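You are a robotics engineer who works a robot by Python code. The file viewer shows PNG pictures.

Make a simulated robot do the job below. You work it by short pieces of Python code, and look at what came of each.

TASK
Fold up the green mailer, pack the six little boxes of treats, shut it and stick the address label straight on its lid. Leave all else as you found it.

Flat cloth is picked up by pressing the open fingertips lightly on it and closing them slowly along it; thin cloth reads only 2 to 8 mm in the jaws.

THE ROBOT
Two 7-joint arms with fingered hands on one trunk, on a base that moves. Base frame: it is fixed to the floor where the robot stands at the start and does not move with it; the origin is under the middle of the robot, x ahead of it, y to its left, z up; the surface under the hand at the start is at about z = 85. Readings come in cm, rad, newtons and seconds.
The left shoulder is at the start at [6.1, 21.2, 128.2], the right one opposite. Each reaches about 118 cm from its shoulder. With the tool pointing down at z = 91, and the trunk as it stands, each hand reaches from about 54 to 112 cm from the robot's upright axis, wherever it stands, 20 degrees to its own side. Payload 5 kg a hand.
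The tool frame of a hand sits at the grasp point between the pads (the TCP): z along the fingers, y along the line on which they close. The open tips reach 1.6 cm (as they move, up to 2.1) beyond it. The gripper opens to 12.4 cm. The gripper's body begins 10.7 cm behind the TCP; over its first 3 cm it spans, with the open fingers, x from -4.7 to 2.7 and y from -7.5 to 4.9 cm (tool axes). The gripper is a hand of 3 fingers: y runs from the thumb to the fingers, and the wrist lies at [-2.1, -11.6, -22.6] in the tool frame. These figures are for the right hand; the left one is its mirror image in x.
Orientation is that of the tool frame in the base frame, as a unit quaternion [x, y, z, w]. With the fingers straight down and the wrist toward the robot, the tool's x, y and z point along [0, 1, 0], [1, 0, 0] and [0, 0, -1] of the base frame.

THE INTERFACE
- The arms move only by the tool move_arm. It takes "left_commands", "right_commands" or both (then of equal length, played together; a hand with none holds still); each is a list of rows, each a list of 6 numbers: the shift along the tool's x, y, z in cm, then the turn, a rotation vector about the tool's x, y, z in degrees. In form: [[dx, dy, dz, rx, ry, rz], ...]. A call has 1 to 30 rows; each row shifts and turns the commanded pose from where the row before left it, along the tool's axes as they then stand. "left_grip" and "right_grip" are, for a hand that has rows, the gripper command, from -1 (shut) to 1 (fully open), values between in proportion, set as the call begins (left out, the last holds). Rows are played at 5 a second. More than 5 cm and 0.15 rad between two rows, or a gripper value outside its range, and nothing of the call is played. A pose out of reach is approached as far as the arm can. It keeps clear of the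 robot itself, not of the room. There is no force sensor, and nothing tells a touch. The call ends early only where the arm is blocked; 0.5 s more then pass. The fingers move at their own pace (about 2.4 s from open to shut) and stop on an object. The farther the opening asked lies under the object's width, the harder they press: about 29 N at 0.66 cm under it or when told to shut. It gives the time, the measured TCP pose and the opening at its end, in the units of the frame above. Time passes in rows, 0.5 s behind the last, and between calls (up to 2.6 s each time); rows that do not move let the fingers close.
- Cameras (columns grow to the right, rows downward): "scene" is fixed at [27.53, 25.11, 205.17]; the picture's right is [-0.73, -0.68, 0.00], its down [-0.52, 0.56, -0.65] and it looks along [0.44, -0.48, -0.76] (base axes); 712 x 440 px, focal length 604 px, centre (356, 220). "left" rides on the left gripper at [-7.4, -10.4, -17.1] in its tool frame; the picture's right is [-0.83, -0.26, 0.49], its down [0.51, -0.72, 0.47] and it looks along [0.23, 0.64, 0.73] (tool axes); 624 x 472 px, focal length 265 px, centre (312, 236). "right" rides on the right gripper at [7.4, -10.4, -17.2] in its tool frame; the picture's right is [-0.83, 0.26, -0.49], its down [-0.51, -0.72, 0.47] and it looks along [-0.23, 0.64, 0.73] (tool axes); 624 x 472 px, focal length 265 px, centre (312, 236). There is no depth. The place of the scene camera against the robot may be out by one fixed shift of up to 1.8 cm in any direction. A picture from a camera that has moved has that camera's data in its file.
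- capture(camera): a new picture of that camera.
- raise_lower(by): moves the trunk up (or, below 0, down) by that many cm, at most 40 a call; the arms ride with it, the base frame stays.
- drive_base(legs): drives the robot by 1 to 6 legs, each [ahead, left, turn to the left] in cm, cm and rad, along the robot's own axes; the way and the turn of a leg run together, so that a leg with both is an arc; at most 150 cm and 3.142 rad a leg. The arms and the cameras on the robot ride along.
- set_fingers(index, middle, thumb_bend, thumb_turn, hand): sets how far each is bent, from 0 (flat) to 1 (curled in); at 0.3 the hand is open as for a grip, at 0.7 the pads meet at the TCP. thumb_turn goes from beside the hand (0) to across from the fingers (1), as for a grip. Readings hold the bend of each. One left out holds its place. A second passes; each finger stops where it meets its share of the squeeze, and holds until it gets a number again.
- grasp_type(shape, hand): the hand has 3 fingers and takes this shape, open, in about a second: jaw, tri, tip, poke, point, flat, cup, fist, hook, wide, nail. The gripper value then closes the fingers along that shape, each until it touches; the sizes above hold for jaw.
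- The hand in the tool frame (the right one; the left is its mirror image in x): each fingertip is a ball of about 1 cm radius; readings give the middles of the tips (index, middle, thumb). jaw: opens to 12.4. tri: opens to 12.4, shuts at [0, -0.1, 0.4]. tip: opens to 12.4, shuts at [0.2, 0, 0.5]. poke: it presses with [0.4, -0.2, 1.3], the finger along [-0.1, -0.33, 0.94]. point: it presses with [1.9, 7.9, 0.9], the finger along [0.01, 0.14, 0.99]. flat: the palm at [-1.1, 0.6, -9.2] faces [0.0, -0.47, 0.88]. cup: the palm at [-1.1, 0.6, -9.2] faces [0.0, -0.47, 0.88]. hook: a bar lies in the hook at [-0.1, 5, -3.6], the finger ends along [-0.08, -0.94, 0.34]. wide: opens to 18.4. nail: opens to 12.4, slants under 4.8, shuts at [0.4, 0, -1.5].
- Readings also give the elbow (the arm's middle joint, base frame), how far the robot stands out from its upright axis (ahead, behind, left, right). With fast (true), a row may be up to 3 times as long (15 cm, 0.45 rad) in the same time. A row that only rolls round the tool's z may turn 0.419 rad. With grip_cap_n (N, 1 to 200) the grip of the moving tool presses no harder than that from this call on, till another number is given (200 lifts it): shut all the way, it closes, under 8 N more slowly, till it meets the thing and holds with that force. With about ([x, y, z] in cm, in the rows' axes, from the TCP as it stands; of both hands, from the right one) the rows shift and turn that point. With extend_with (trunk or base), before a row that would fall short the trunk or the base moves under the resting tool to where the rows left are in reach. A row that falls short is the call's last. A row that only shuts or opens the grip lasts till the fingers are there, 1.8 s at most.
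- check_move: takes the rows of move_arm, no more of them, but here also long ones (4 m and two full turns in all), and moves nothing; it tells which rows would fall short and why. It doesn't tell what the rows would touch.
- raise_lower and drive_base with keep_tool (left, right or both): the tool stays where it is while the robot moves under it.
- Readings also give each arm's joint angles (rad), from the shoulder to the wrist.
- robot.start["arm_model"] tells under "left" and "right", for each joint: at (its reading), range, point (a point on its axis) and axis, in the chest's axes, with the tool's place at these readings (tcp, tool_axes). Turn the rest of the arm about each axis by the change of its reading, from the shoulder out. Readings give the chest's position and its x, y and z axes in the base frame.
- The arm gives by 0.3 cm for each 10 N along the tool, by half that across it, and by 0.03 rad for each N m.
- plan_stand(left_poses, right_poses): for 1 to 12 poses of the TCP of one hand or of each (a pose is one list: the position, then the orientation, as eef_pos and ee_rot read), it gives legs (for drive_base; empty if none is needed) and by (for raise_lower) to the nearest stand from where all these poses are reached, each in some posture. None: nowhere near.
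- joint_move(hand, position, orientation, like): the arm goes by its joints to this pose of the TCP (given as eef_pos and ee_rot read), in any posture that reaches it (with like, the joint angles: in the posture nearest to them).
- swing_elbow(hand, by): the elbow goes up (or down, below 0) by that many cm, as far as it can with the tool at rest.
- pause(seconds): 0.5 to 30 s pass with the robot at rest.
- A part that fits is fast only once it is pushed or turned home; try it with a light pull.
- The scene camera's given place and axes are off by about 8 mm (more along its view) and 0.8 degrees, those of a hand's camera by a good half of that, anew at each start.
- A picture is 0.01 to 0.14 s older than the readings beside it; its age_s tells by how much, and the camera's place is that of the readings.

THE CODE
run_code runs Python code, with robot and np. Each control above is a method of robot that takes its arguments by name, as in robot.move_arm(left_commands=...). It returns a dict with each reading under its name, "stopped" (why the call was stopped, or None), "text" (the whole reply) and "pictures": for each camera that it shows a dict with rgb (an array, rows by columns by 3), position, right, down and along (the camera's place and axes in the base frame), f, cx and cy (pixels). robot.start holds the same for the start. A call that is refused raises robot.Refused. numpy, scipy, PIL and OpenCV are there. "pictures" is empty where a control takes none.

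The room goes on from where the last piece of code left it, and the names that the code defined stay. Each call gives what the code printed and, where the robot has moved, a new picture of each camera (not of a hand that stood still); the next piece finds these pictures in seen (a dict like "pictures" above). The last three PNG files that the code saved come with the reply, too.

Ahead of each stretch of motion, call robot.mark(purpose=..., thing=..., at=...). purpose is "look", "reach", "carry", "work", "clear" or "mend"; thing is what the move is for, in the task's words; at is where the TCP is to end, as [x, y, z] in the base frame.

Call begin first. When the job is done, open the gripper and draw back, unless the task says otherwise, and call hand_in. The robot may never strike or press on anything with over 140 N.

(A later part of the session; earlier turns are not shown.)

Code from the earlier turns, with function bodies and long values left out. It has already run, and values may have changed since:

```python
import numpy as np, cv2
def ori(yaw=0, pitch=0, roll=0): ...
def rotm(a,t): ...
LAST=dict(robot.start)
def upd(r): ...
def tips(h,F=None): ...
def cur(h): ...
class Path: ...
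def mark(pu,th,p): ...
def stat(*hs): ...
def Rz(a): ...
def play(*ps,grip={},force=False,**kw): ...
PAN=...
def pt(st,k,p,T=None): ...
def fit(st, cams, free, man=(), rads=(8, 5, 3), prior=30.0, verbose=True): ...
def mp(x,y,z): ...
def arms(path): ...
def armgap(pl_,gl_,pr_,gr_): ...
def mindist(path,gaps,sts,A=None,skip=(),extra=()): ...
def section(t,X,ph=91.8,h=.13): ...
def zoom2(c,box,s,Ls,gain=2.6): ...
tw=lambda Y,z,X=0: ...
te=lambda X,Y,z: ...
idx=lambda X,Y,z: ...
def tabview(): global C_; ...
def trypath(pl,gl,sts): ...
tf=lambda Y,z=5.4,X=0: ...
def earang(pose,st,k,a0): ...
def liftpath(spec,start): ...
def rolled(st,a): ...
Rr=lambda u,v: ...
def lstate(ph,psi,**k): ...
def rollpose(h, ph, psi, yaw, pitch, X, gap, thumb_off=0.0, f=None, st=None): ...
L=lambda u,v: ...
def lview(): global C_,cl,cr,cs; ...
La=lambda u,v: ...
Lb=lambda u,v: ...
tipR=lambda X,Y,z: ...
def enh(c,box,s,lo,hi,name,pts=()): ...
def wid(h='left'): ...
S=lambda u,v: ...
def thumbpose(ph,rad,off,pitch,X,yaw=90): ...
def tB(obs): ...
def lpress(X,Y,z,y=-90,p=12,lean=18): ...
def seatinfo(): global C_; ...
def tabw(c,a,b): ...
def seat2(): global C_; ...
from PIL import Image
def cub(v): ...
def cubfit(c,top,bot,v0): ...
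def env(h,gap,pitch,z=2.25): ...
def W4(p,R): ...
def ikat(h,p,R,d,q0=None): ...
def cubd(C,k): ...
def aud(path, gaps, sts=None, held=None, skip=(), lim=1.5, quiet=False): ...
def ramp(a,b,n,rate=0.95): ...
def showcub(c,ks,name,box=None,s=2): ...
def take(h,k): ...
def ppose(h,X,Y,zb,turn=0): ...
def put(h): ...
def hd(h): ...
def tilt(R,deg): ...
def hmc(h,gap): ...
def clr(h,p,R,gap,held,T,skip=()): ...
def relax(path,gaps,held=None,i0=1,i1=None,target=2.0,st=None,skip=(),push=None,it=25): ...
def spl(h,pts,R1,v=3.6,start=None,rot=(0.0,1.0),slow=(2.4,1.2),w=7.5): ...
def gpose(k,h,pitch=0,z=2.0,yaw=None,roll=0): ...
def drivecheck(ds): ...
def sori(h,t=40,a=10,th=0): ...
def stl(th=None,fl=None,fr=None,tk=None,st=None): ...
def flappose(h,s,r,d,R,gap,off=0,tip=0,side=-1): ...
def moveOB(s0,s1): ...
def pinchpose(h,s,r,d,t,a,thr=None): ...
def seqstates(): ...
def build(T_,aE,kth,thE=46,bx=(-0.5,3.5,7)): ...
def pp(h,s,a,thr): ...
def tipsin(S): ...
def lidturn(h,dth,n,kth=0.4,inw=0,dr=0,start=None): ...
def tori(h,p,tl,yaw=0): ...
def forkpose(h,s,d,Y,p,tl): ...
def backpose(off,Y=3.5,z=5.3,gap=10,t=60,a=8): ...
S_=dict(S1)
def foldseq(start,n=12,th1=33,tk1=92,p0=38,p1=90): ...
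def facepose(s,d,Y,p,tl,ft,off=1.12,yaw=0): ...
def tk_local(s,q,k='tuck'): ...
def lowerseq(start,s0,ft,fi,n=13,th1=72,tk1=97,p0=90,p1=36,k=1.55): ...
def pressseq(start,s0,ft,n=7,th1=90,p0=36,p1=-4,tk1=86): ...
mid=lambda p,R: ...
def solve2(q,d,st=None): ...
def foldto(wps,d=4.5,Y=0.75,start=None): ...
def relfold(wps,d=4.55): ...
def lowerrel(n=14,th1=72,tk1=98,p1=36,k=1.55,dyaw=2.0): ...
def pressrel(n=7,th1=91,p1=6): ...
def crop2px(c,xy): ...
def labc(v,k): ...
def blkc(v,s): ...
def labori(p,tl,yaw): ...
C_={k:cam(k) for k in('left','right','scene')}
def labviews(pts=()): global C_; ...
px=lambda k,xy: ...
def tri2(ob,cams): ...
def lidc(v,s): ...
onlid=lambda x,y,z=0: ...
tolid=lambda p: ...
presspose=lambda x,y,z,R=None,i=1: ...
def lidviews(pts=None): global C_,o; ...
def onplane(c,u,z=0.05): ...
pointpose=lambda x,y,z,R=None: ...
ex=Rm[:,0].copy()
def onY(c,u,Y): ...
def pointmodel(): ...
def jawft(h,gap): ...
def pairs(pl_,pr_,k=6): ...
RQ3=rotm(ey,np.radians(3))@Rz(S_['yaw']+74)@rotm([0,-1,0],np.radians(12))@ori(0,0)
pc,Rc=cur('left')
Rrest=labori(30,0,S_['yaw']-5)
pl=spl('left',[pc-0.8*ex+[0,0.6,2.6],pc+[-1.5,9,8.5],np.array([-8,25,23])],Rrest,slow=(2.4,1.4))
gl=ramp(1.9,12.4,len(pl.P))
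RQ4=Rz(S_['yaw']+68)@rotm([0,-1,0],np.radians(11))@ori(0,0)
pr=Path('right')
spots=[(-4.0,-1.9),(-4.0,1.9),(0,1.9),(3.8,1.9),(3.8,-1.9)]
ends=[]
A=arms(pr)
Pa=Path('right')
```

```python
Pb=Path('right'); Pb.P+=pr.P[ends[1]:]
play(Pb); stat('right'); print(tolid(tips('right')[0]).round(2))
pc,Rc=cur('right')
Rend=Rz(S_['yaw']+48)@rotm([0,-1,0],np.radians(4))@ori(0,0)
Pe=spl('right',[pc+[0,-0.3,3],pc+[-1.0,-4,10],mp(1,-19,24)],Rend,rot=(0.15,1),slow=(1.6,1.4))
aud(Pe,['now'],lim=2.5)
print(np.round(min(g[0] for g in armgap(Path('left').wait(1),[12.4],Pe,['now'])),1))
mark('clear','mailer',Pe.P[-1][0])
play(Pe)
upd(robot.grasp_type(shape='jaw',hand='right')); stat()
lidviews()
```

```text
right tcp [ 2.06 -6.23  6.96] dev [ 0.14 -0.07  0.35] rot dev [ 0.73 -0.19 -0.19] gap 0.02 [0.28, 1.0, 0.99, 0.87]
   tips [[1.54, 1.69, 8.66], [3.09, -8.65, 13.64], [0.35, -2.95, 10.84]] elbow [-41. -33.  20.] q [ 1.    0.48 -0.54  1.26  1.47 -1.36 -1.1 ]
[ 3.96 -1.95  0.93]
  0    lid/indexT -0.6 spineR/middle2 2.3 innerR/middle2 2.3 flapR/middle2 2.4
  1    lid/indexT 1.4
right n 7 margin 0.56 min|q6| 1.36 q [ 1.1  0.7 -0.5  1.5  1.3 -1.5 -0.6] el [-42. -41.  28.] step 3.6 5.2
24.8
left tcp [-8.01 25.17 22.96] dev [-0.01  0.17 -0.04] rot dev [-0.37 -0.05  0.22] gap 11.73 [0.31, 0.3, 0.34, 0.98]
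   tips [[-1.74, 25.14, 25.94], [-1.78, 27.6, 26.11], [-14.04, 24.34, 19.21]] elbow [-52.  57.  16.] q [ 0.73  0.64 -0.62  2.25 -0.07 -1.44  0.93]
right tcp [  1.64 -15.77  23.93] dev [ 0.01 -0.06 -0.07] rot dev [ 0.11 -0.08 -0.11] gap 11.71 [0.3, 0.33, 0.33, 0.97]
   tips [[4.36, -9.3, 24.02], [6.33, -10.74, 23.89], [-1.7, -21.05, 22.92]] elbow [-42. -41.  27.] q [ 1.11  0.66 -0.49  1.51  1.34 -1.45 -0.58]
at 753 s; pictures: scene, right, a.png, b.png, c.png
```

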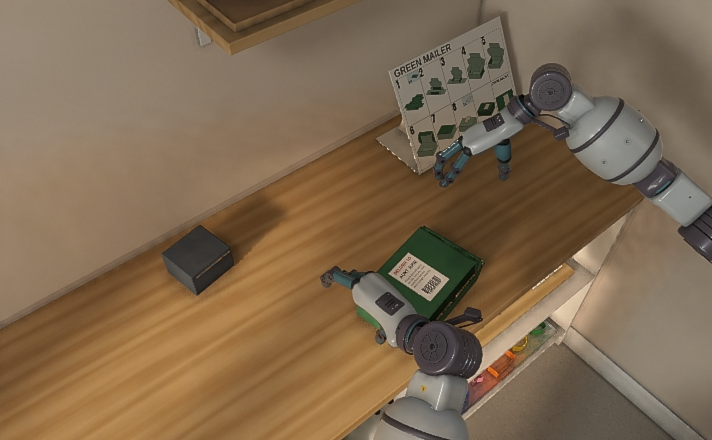

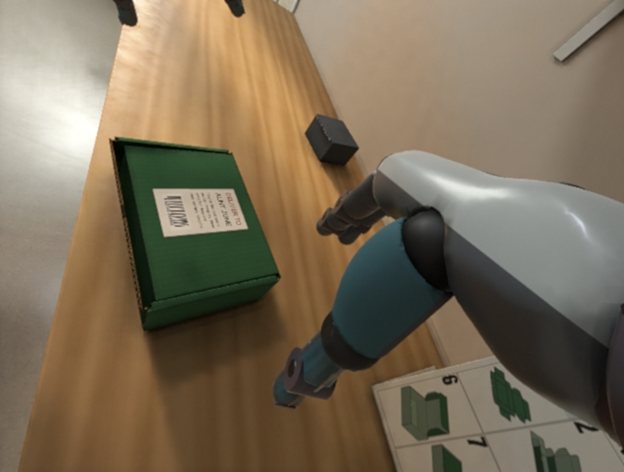

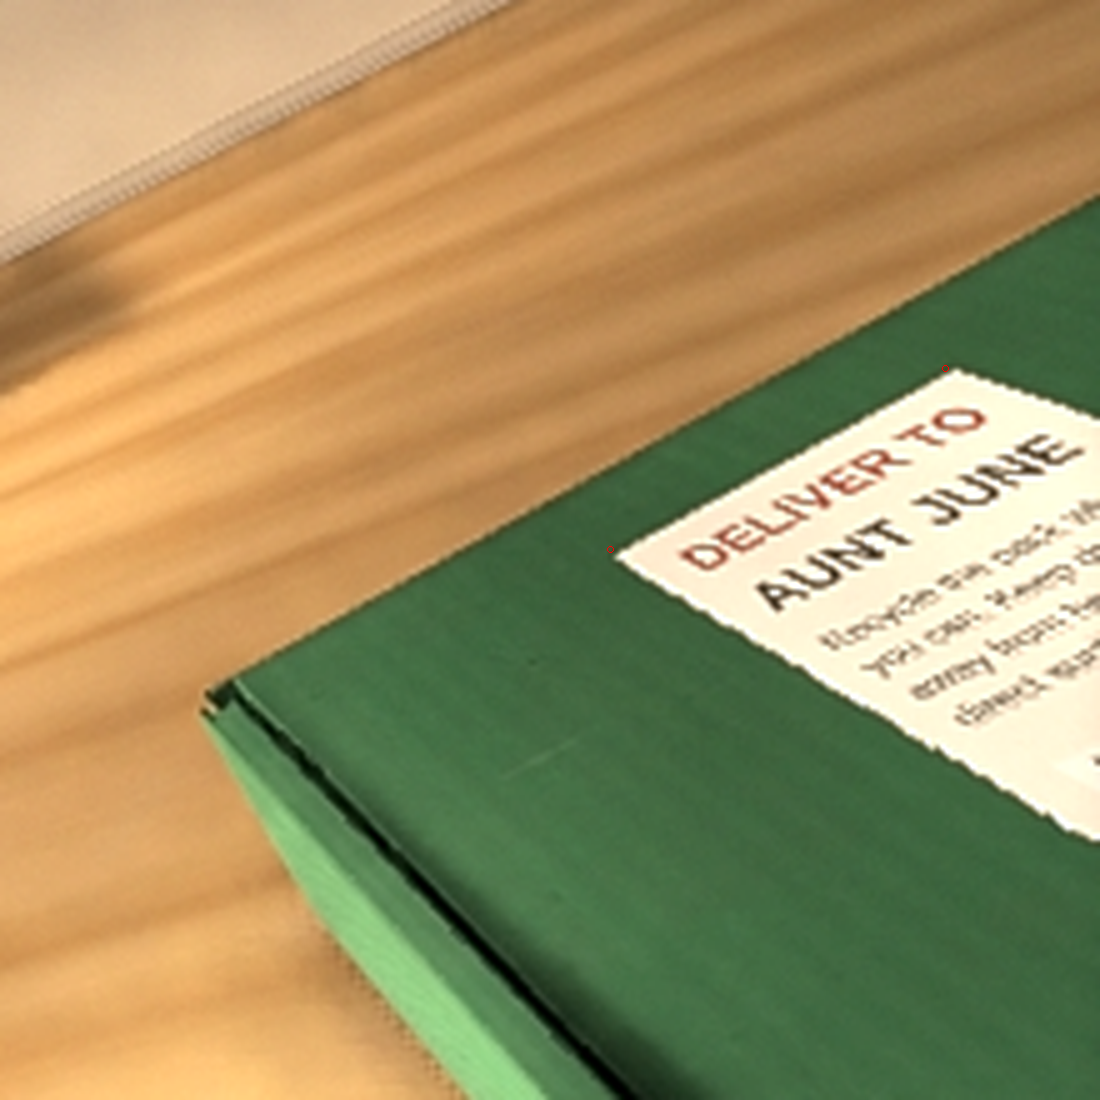

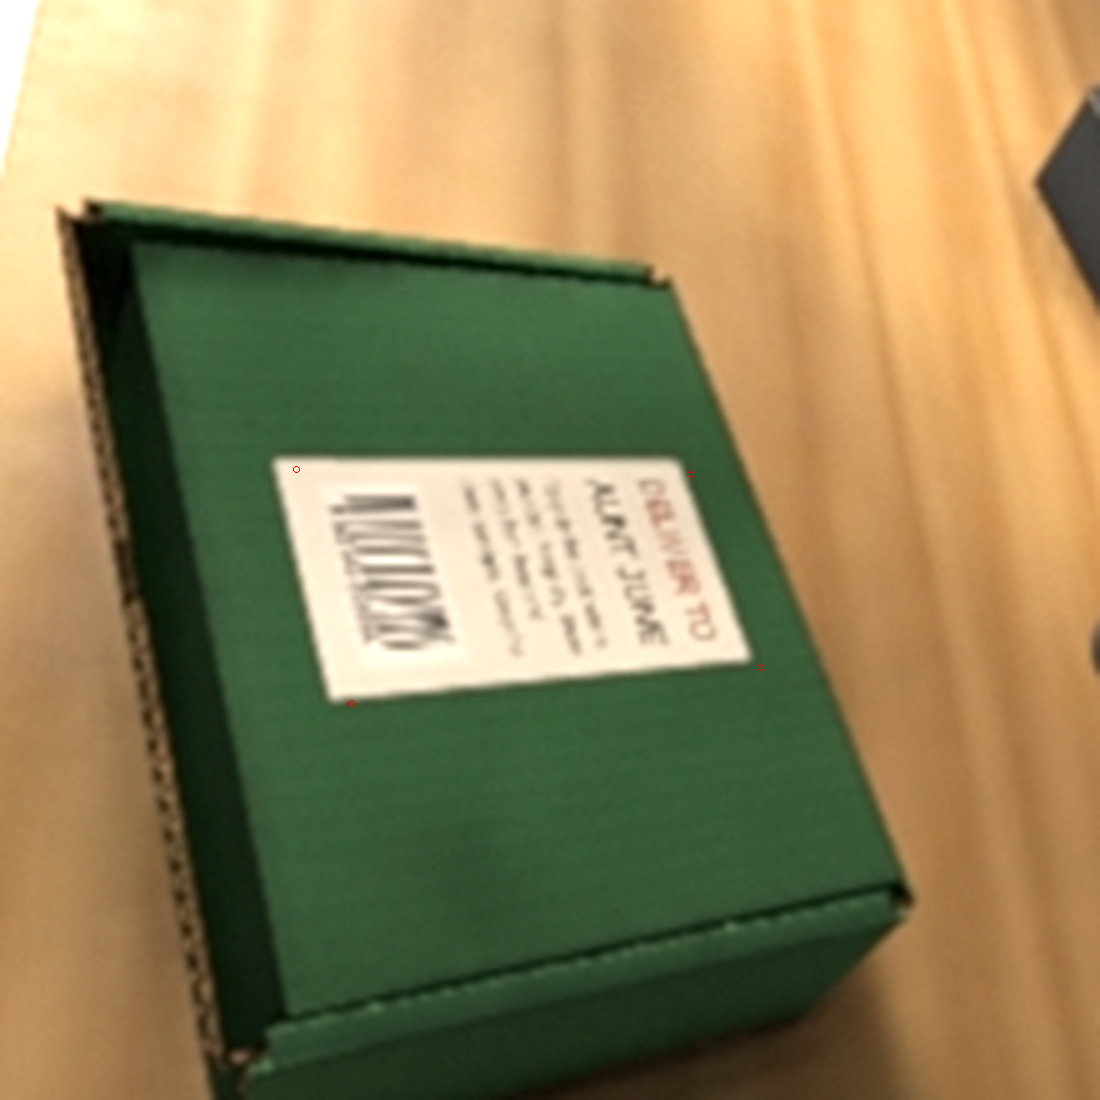

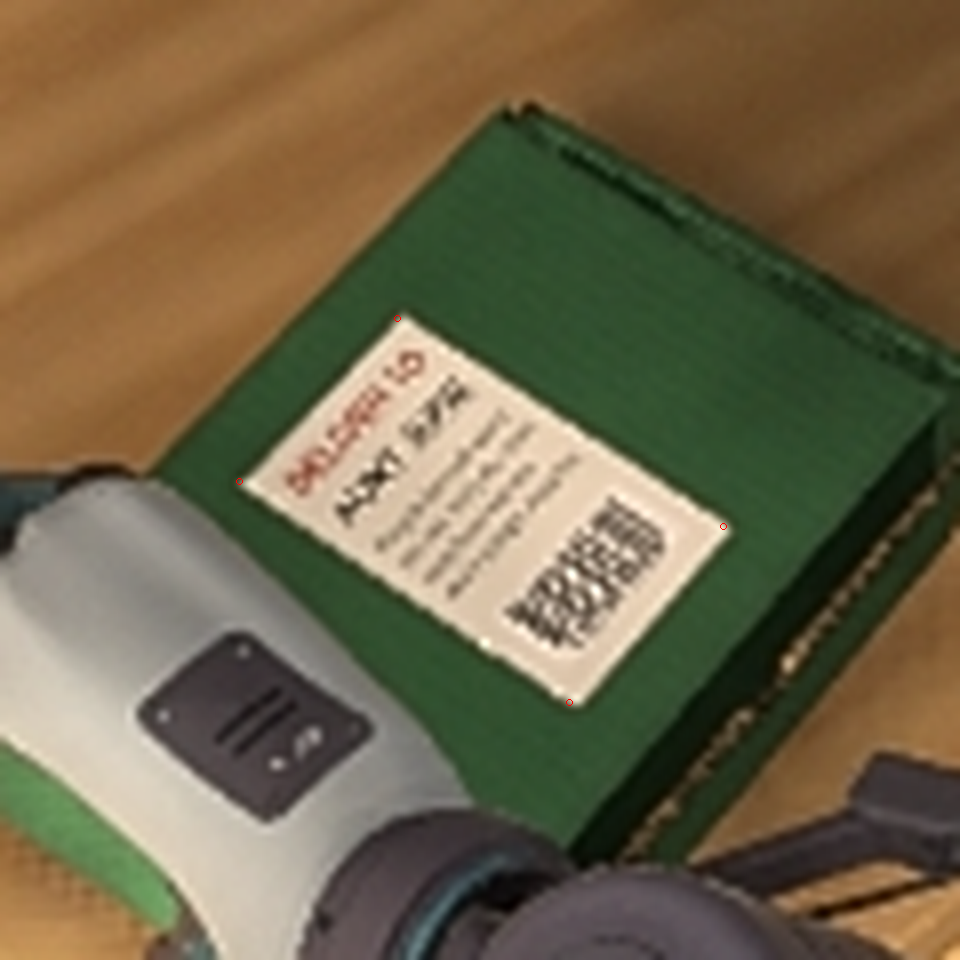

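```python
import cv2
src=np.float32([(131,241),(672,288),(900,882),(287,1015)]); dst=np.float32([(-8,11.75),(8,11.75),(8,-11.75),(-8,-11.75)])
H=cv2.getPerspectiveTransform(src,dst); L=cv2.perspectiveTransform(np.float32([[(273,459),(681,459),(754,658),(329,702)]]),H)[0]
print(L.round(2),'centre',L.mean(0).round(2))
a=(L[1]-L[0]+L[2]-L[3]); b=(L[0]-L[3]+L[1]-L[2]); print('yaw',np.degrees(np.arctan2(a[1],a[0])).round(2),np.degrees(np.arctan2(-b[0],b[1])).round(2))
s=dict(S_); s['z']=0.0; s['lid']=182-s['back']
S1=fit(s,[C_['right'],C_['scene'],C_['left']],['x','y','yaw','back','front'],rads=(5,3))
print('base corners',pt(S1,'base',PAN['base'][3]).round(1).tolist())
c0=robot.start['pictures']['scene']['rgb']; c1=C_['scene']['rgb']
Image.fromarray(np.vstack([c0,c1])).resize((1068,1320),Image.BICUBIC).save('a.png')
enh(C_['right'],(95,120,300,345),5,0,150,'b.png')
```

```text
[[-5.73  3.96]
 [ 6.    4.04]
 [ 6.01 -3.69]
 [-5.74 -3.84]] centre [0.13 0.12]
yaw 0.58 -0.03
317 pts, med res 0.57; x -3.26(0.0), y 2.79(0.0), yaw 12.45(0.1), back 89.60(0.3), front 83.87(0.7)
base corners [[-8.5, -11.4, 0.0], [7.4, -7.9, 0.0], [1.9, 17.0, 0.0], [-14.0, 13.5, 0.0]]
at 753 s; pictures: a.png, b.png
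```

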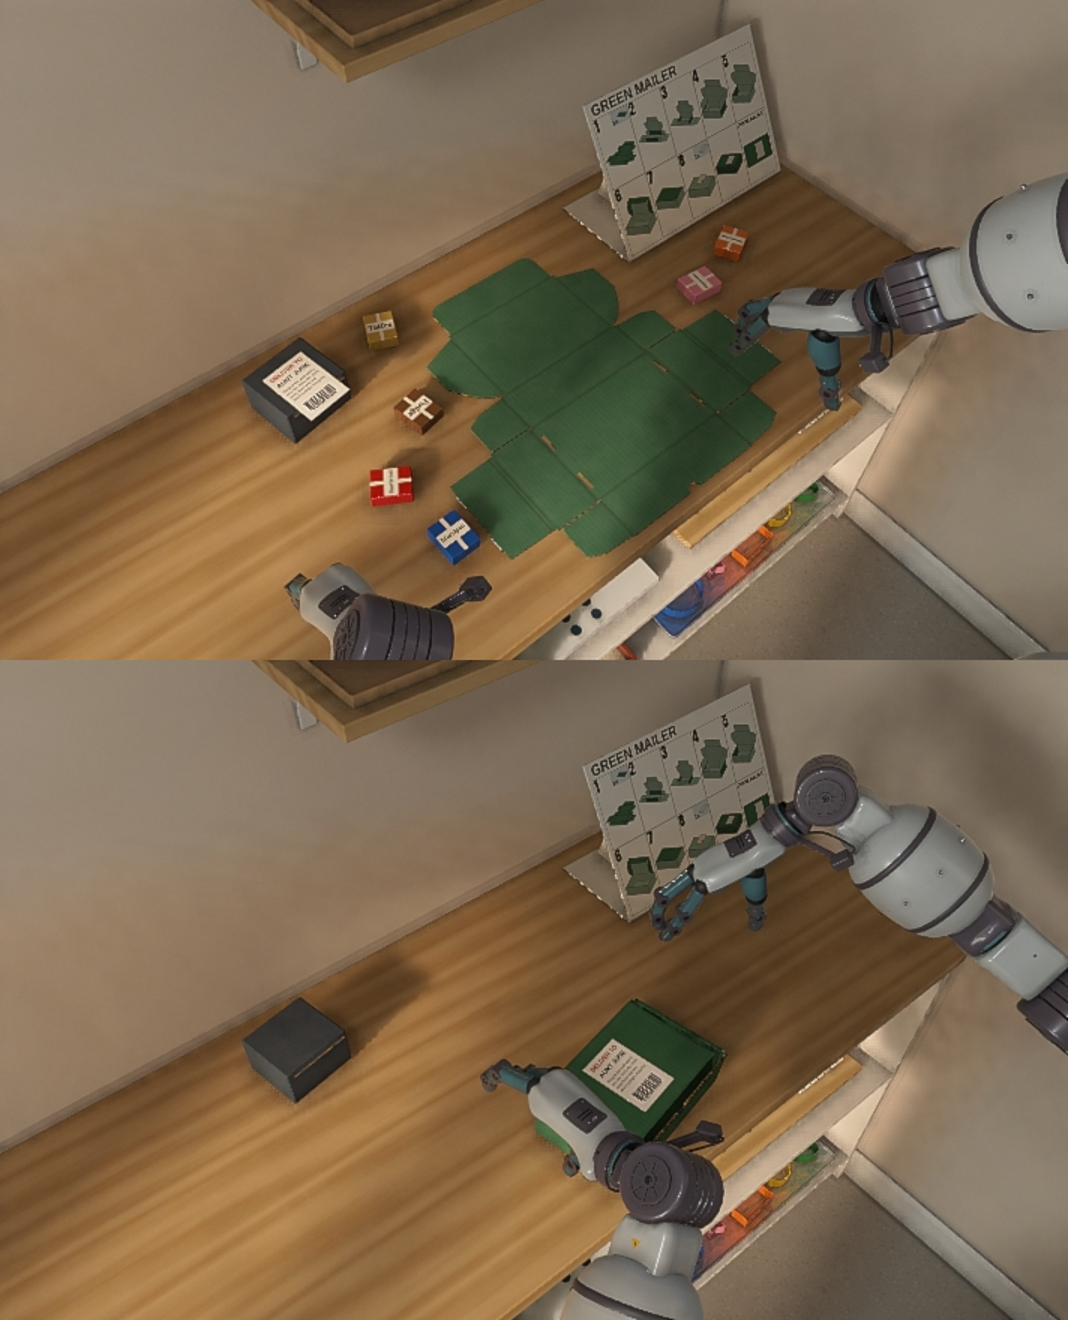

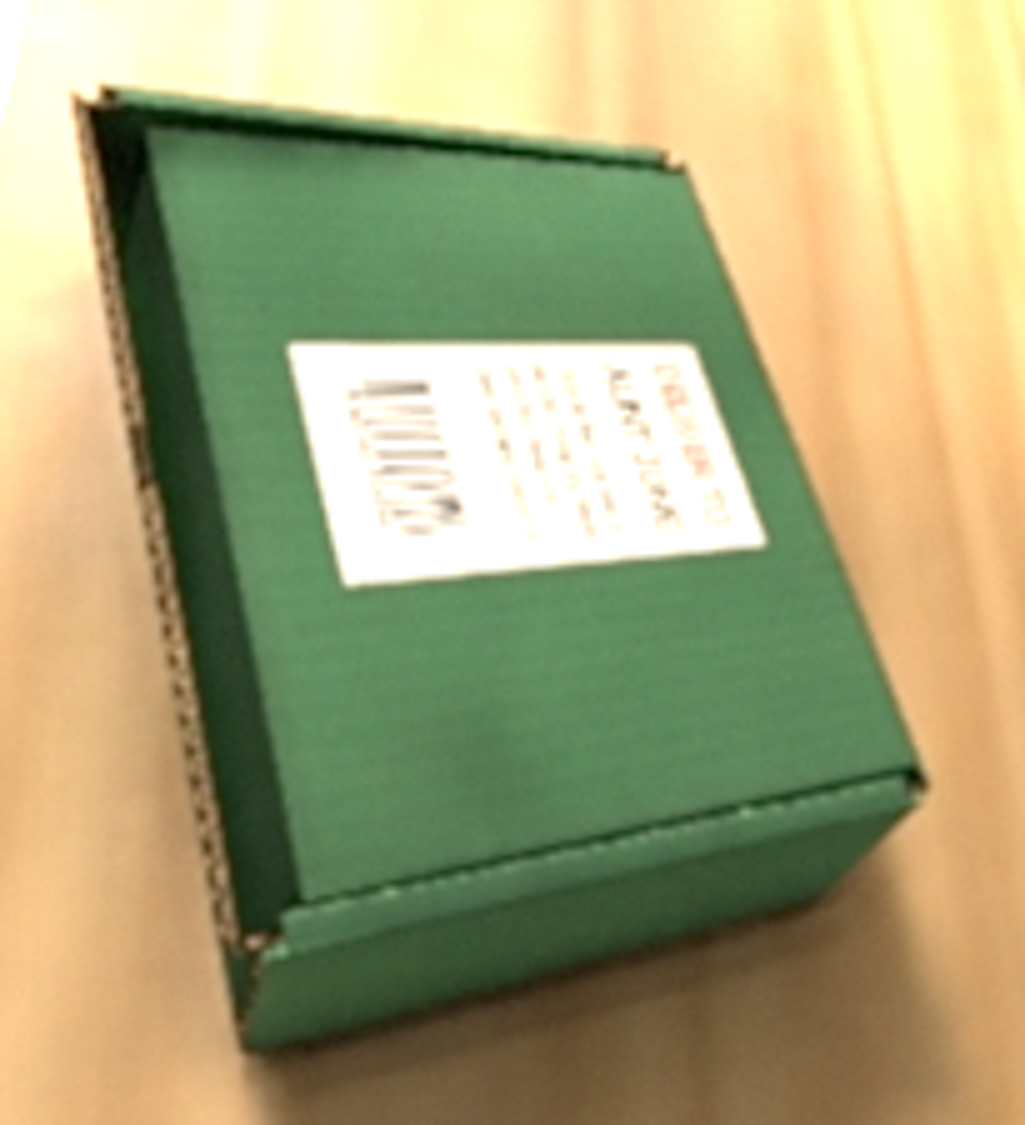

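Request:
hand_in()

```text
Handed in.
```

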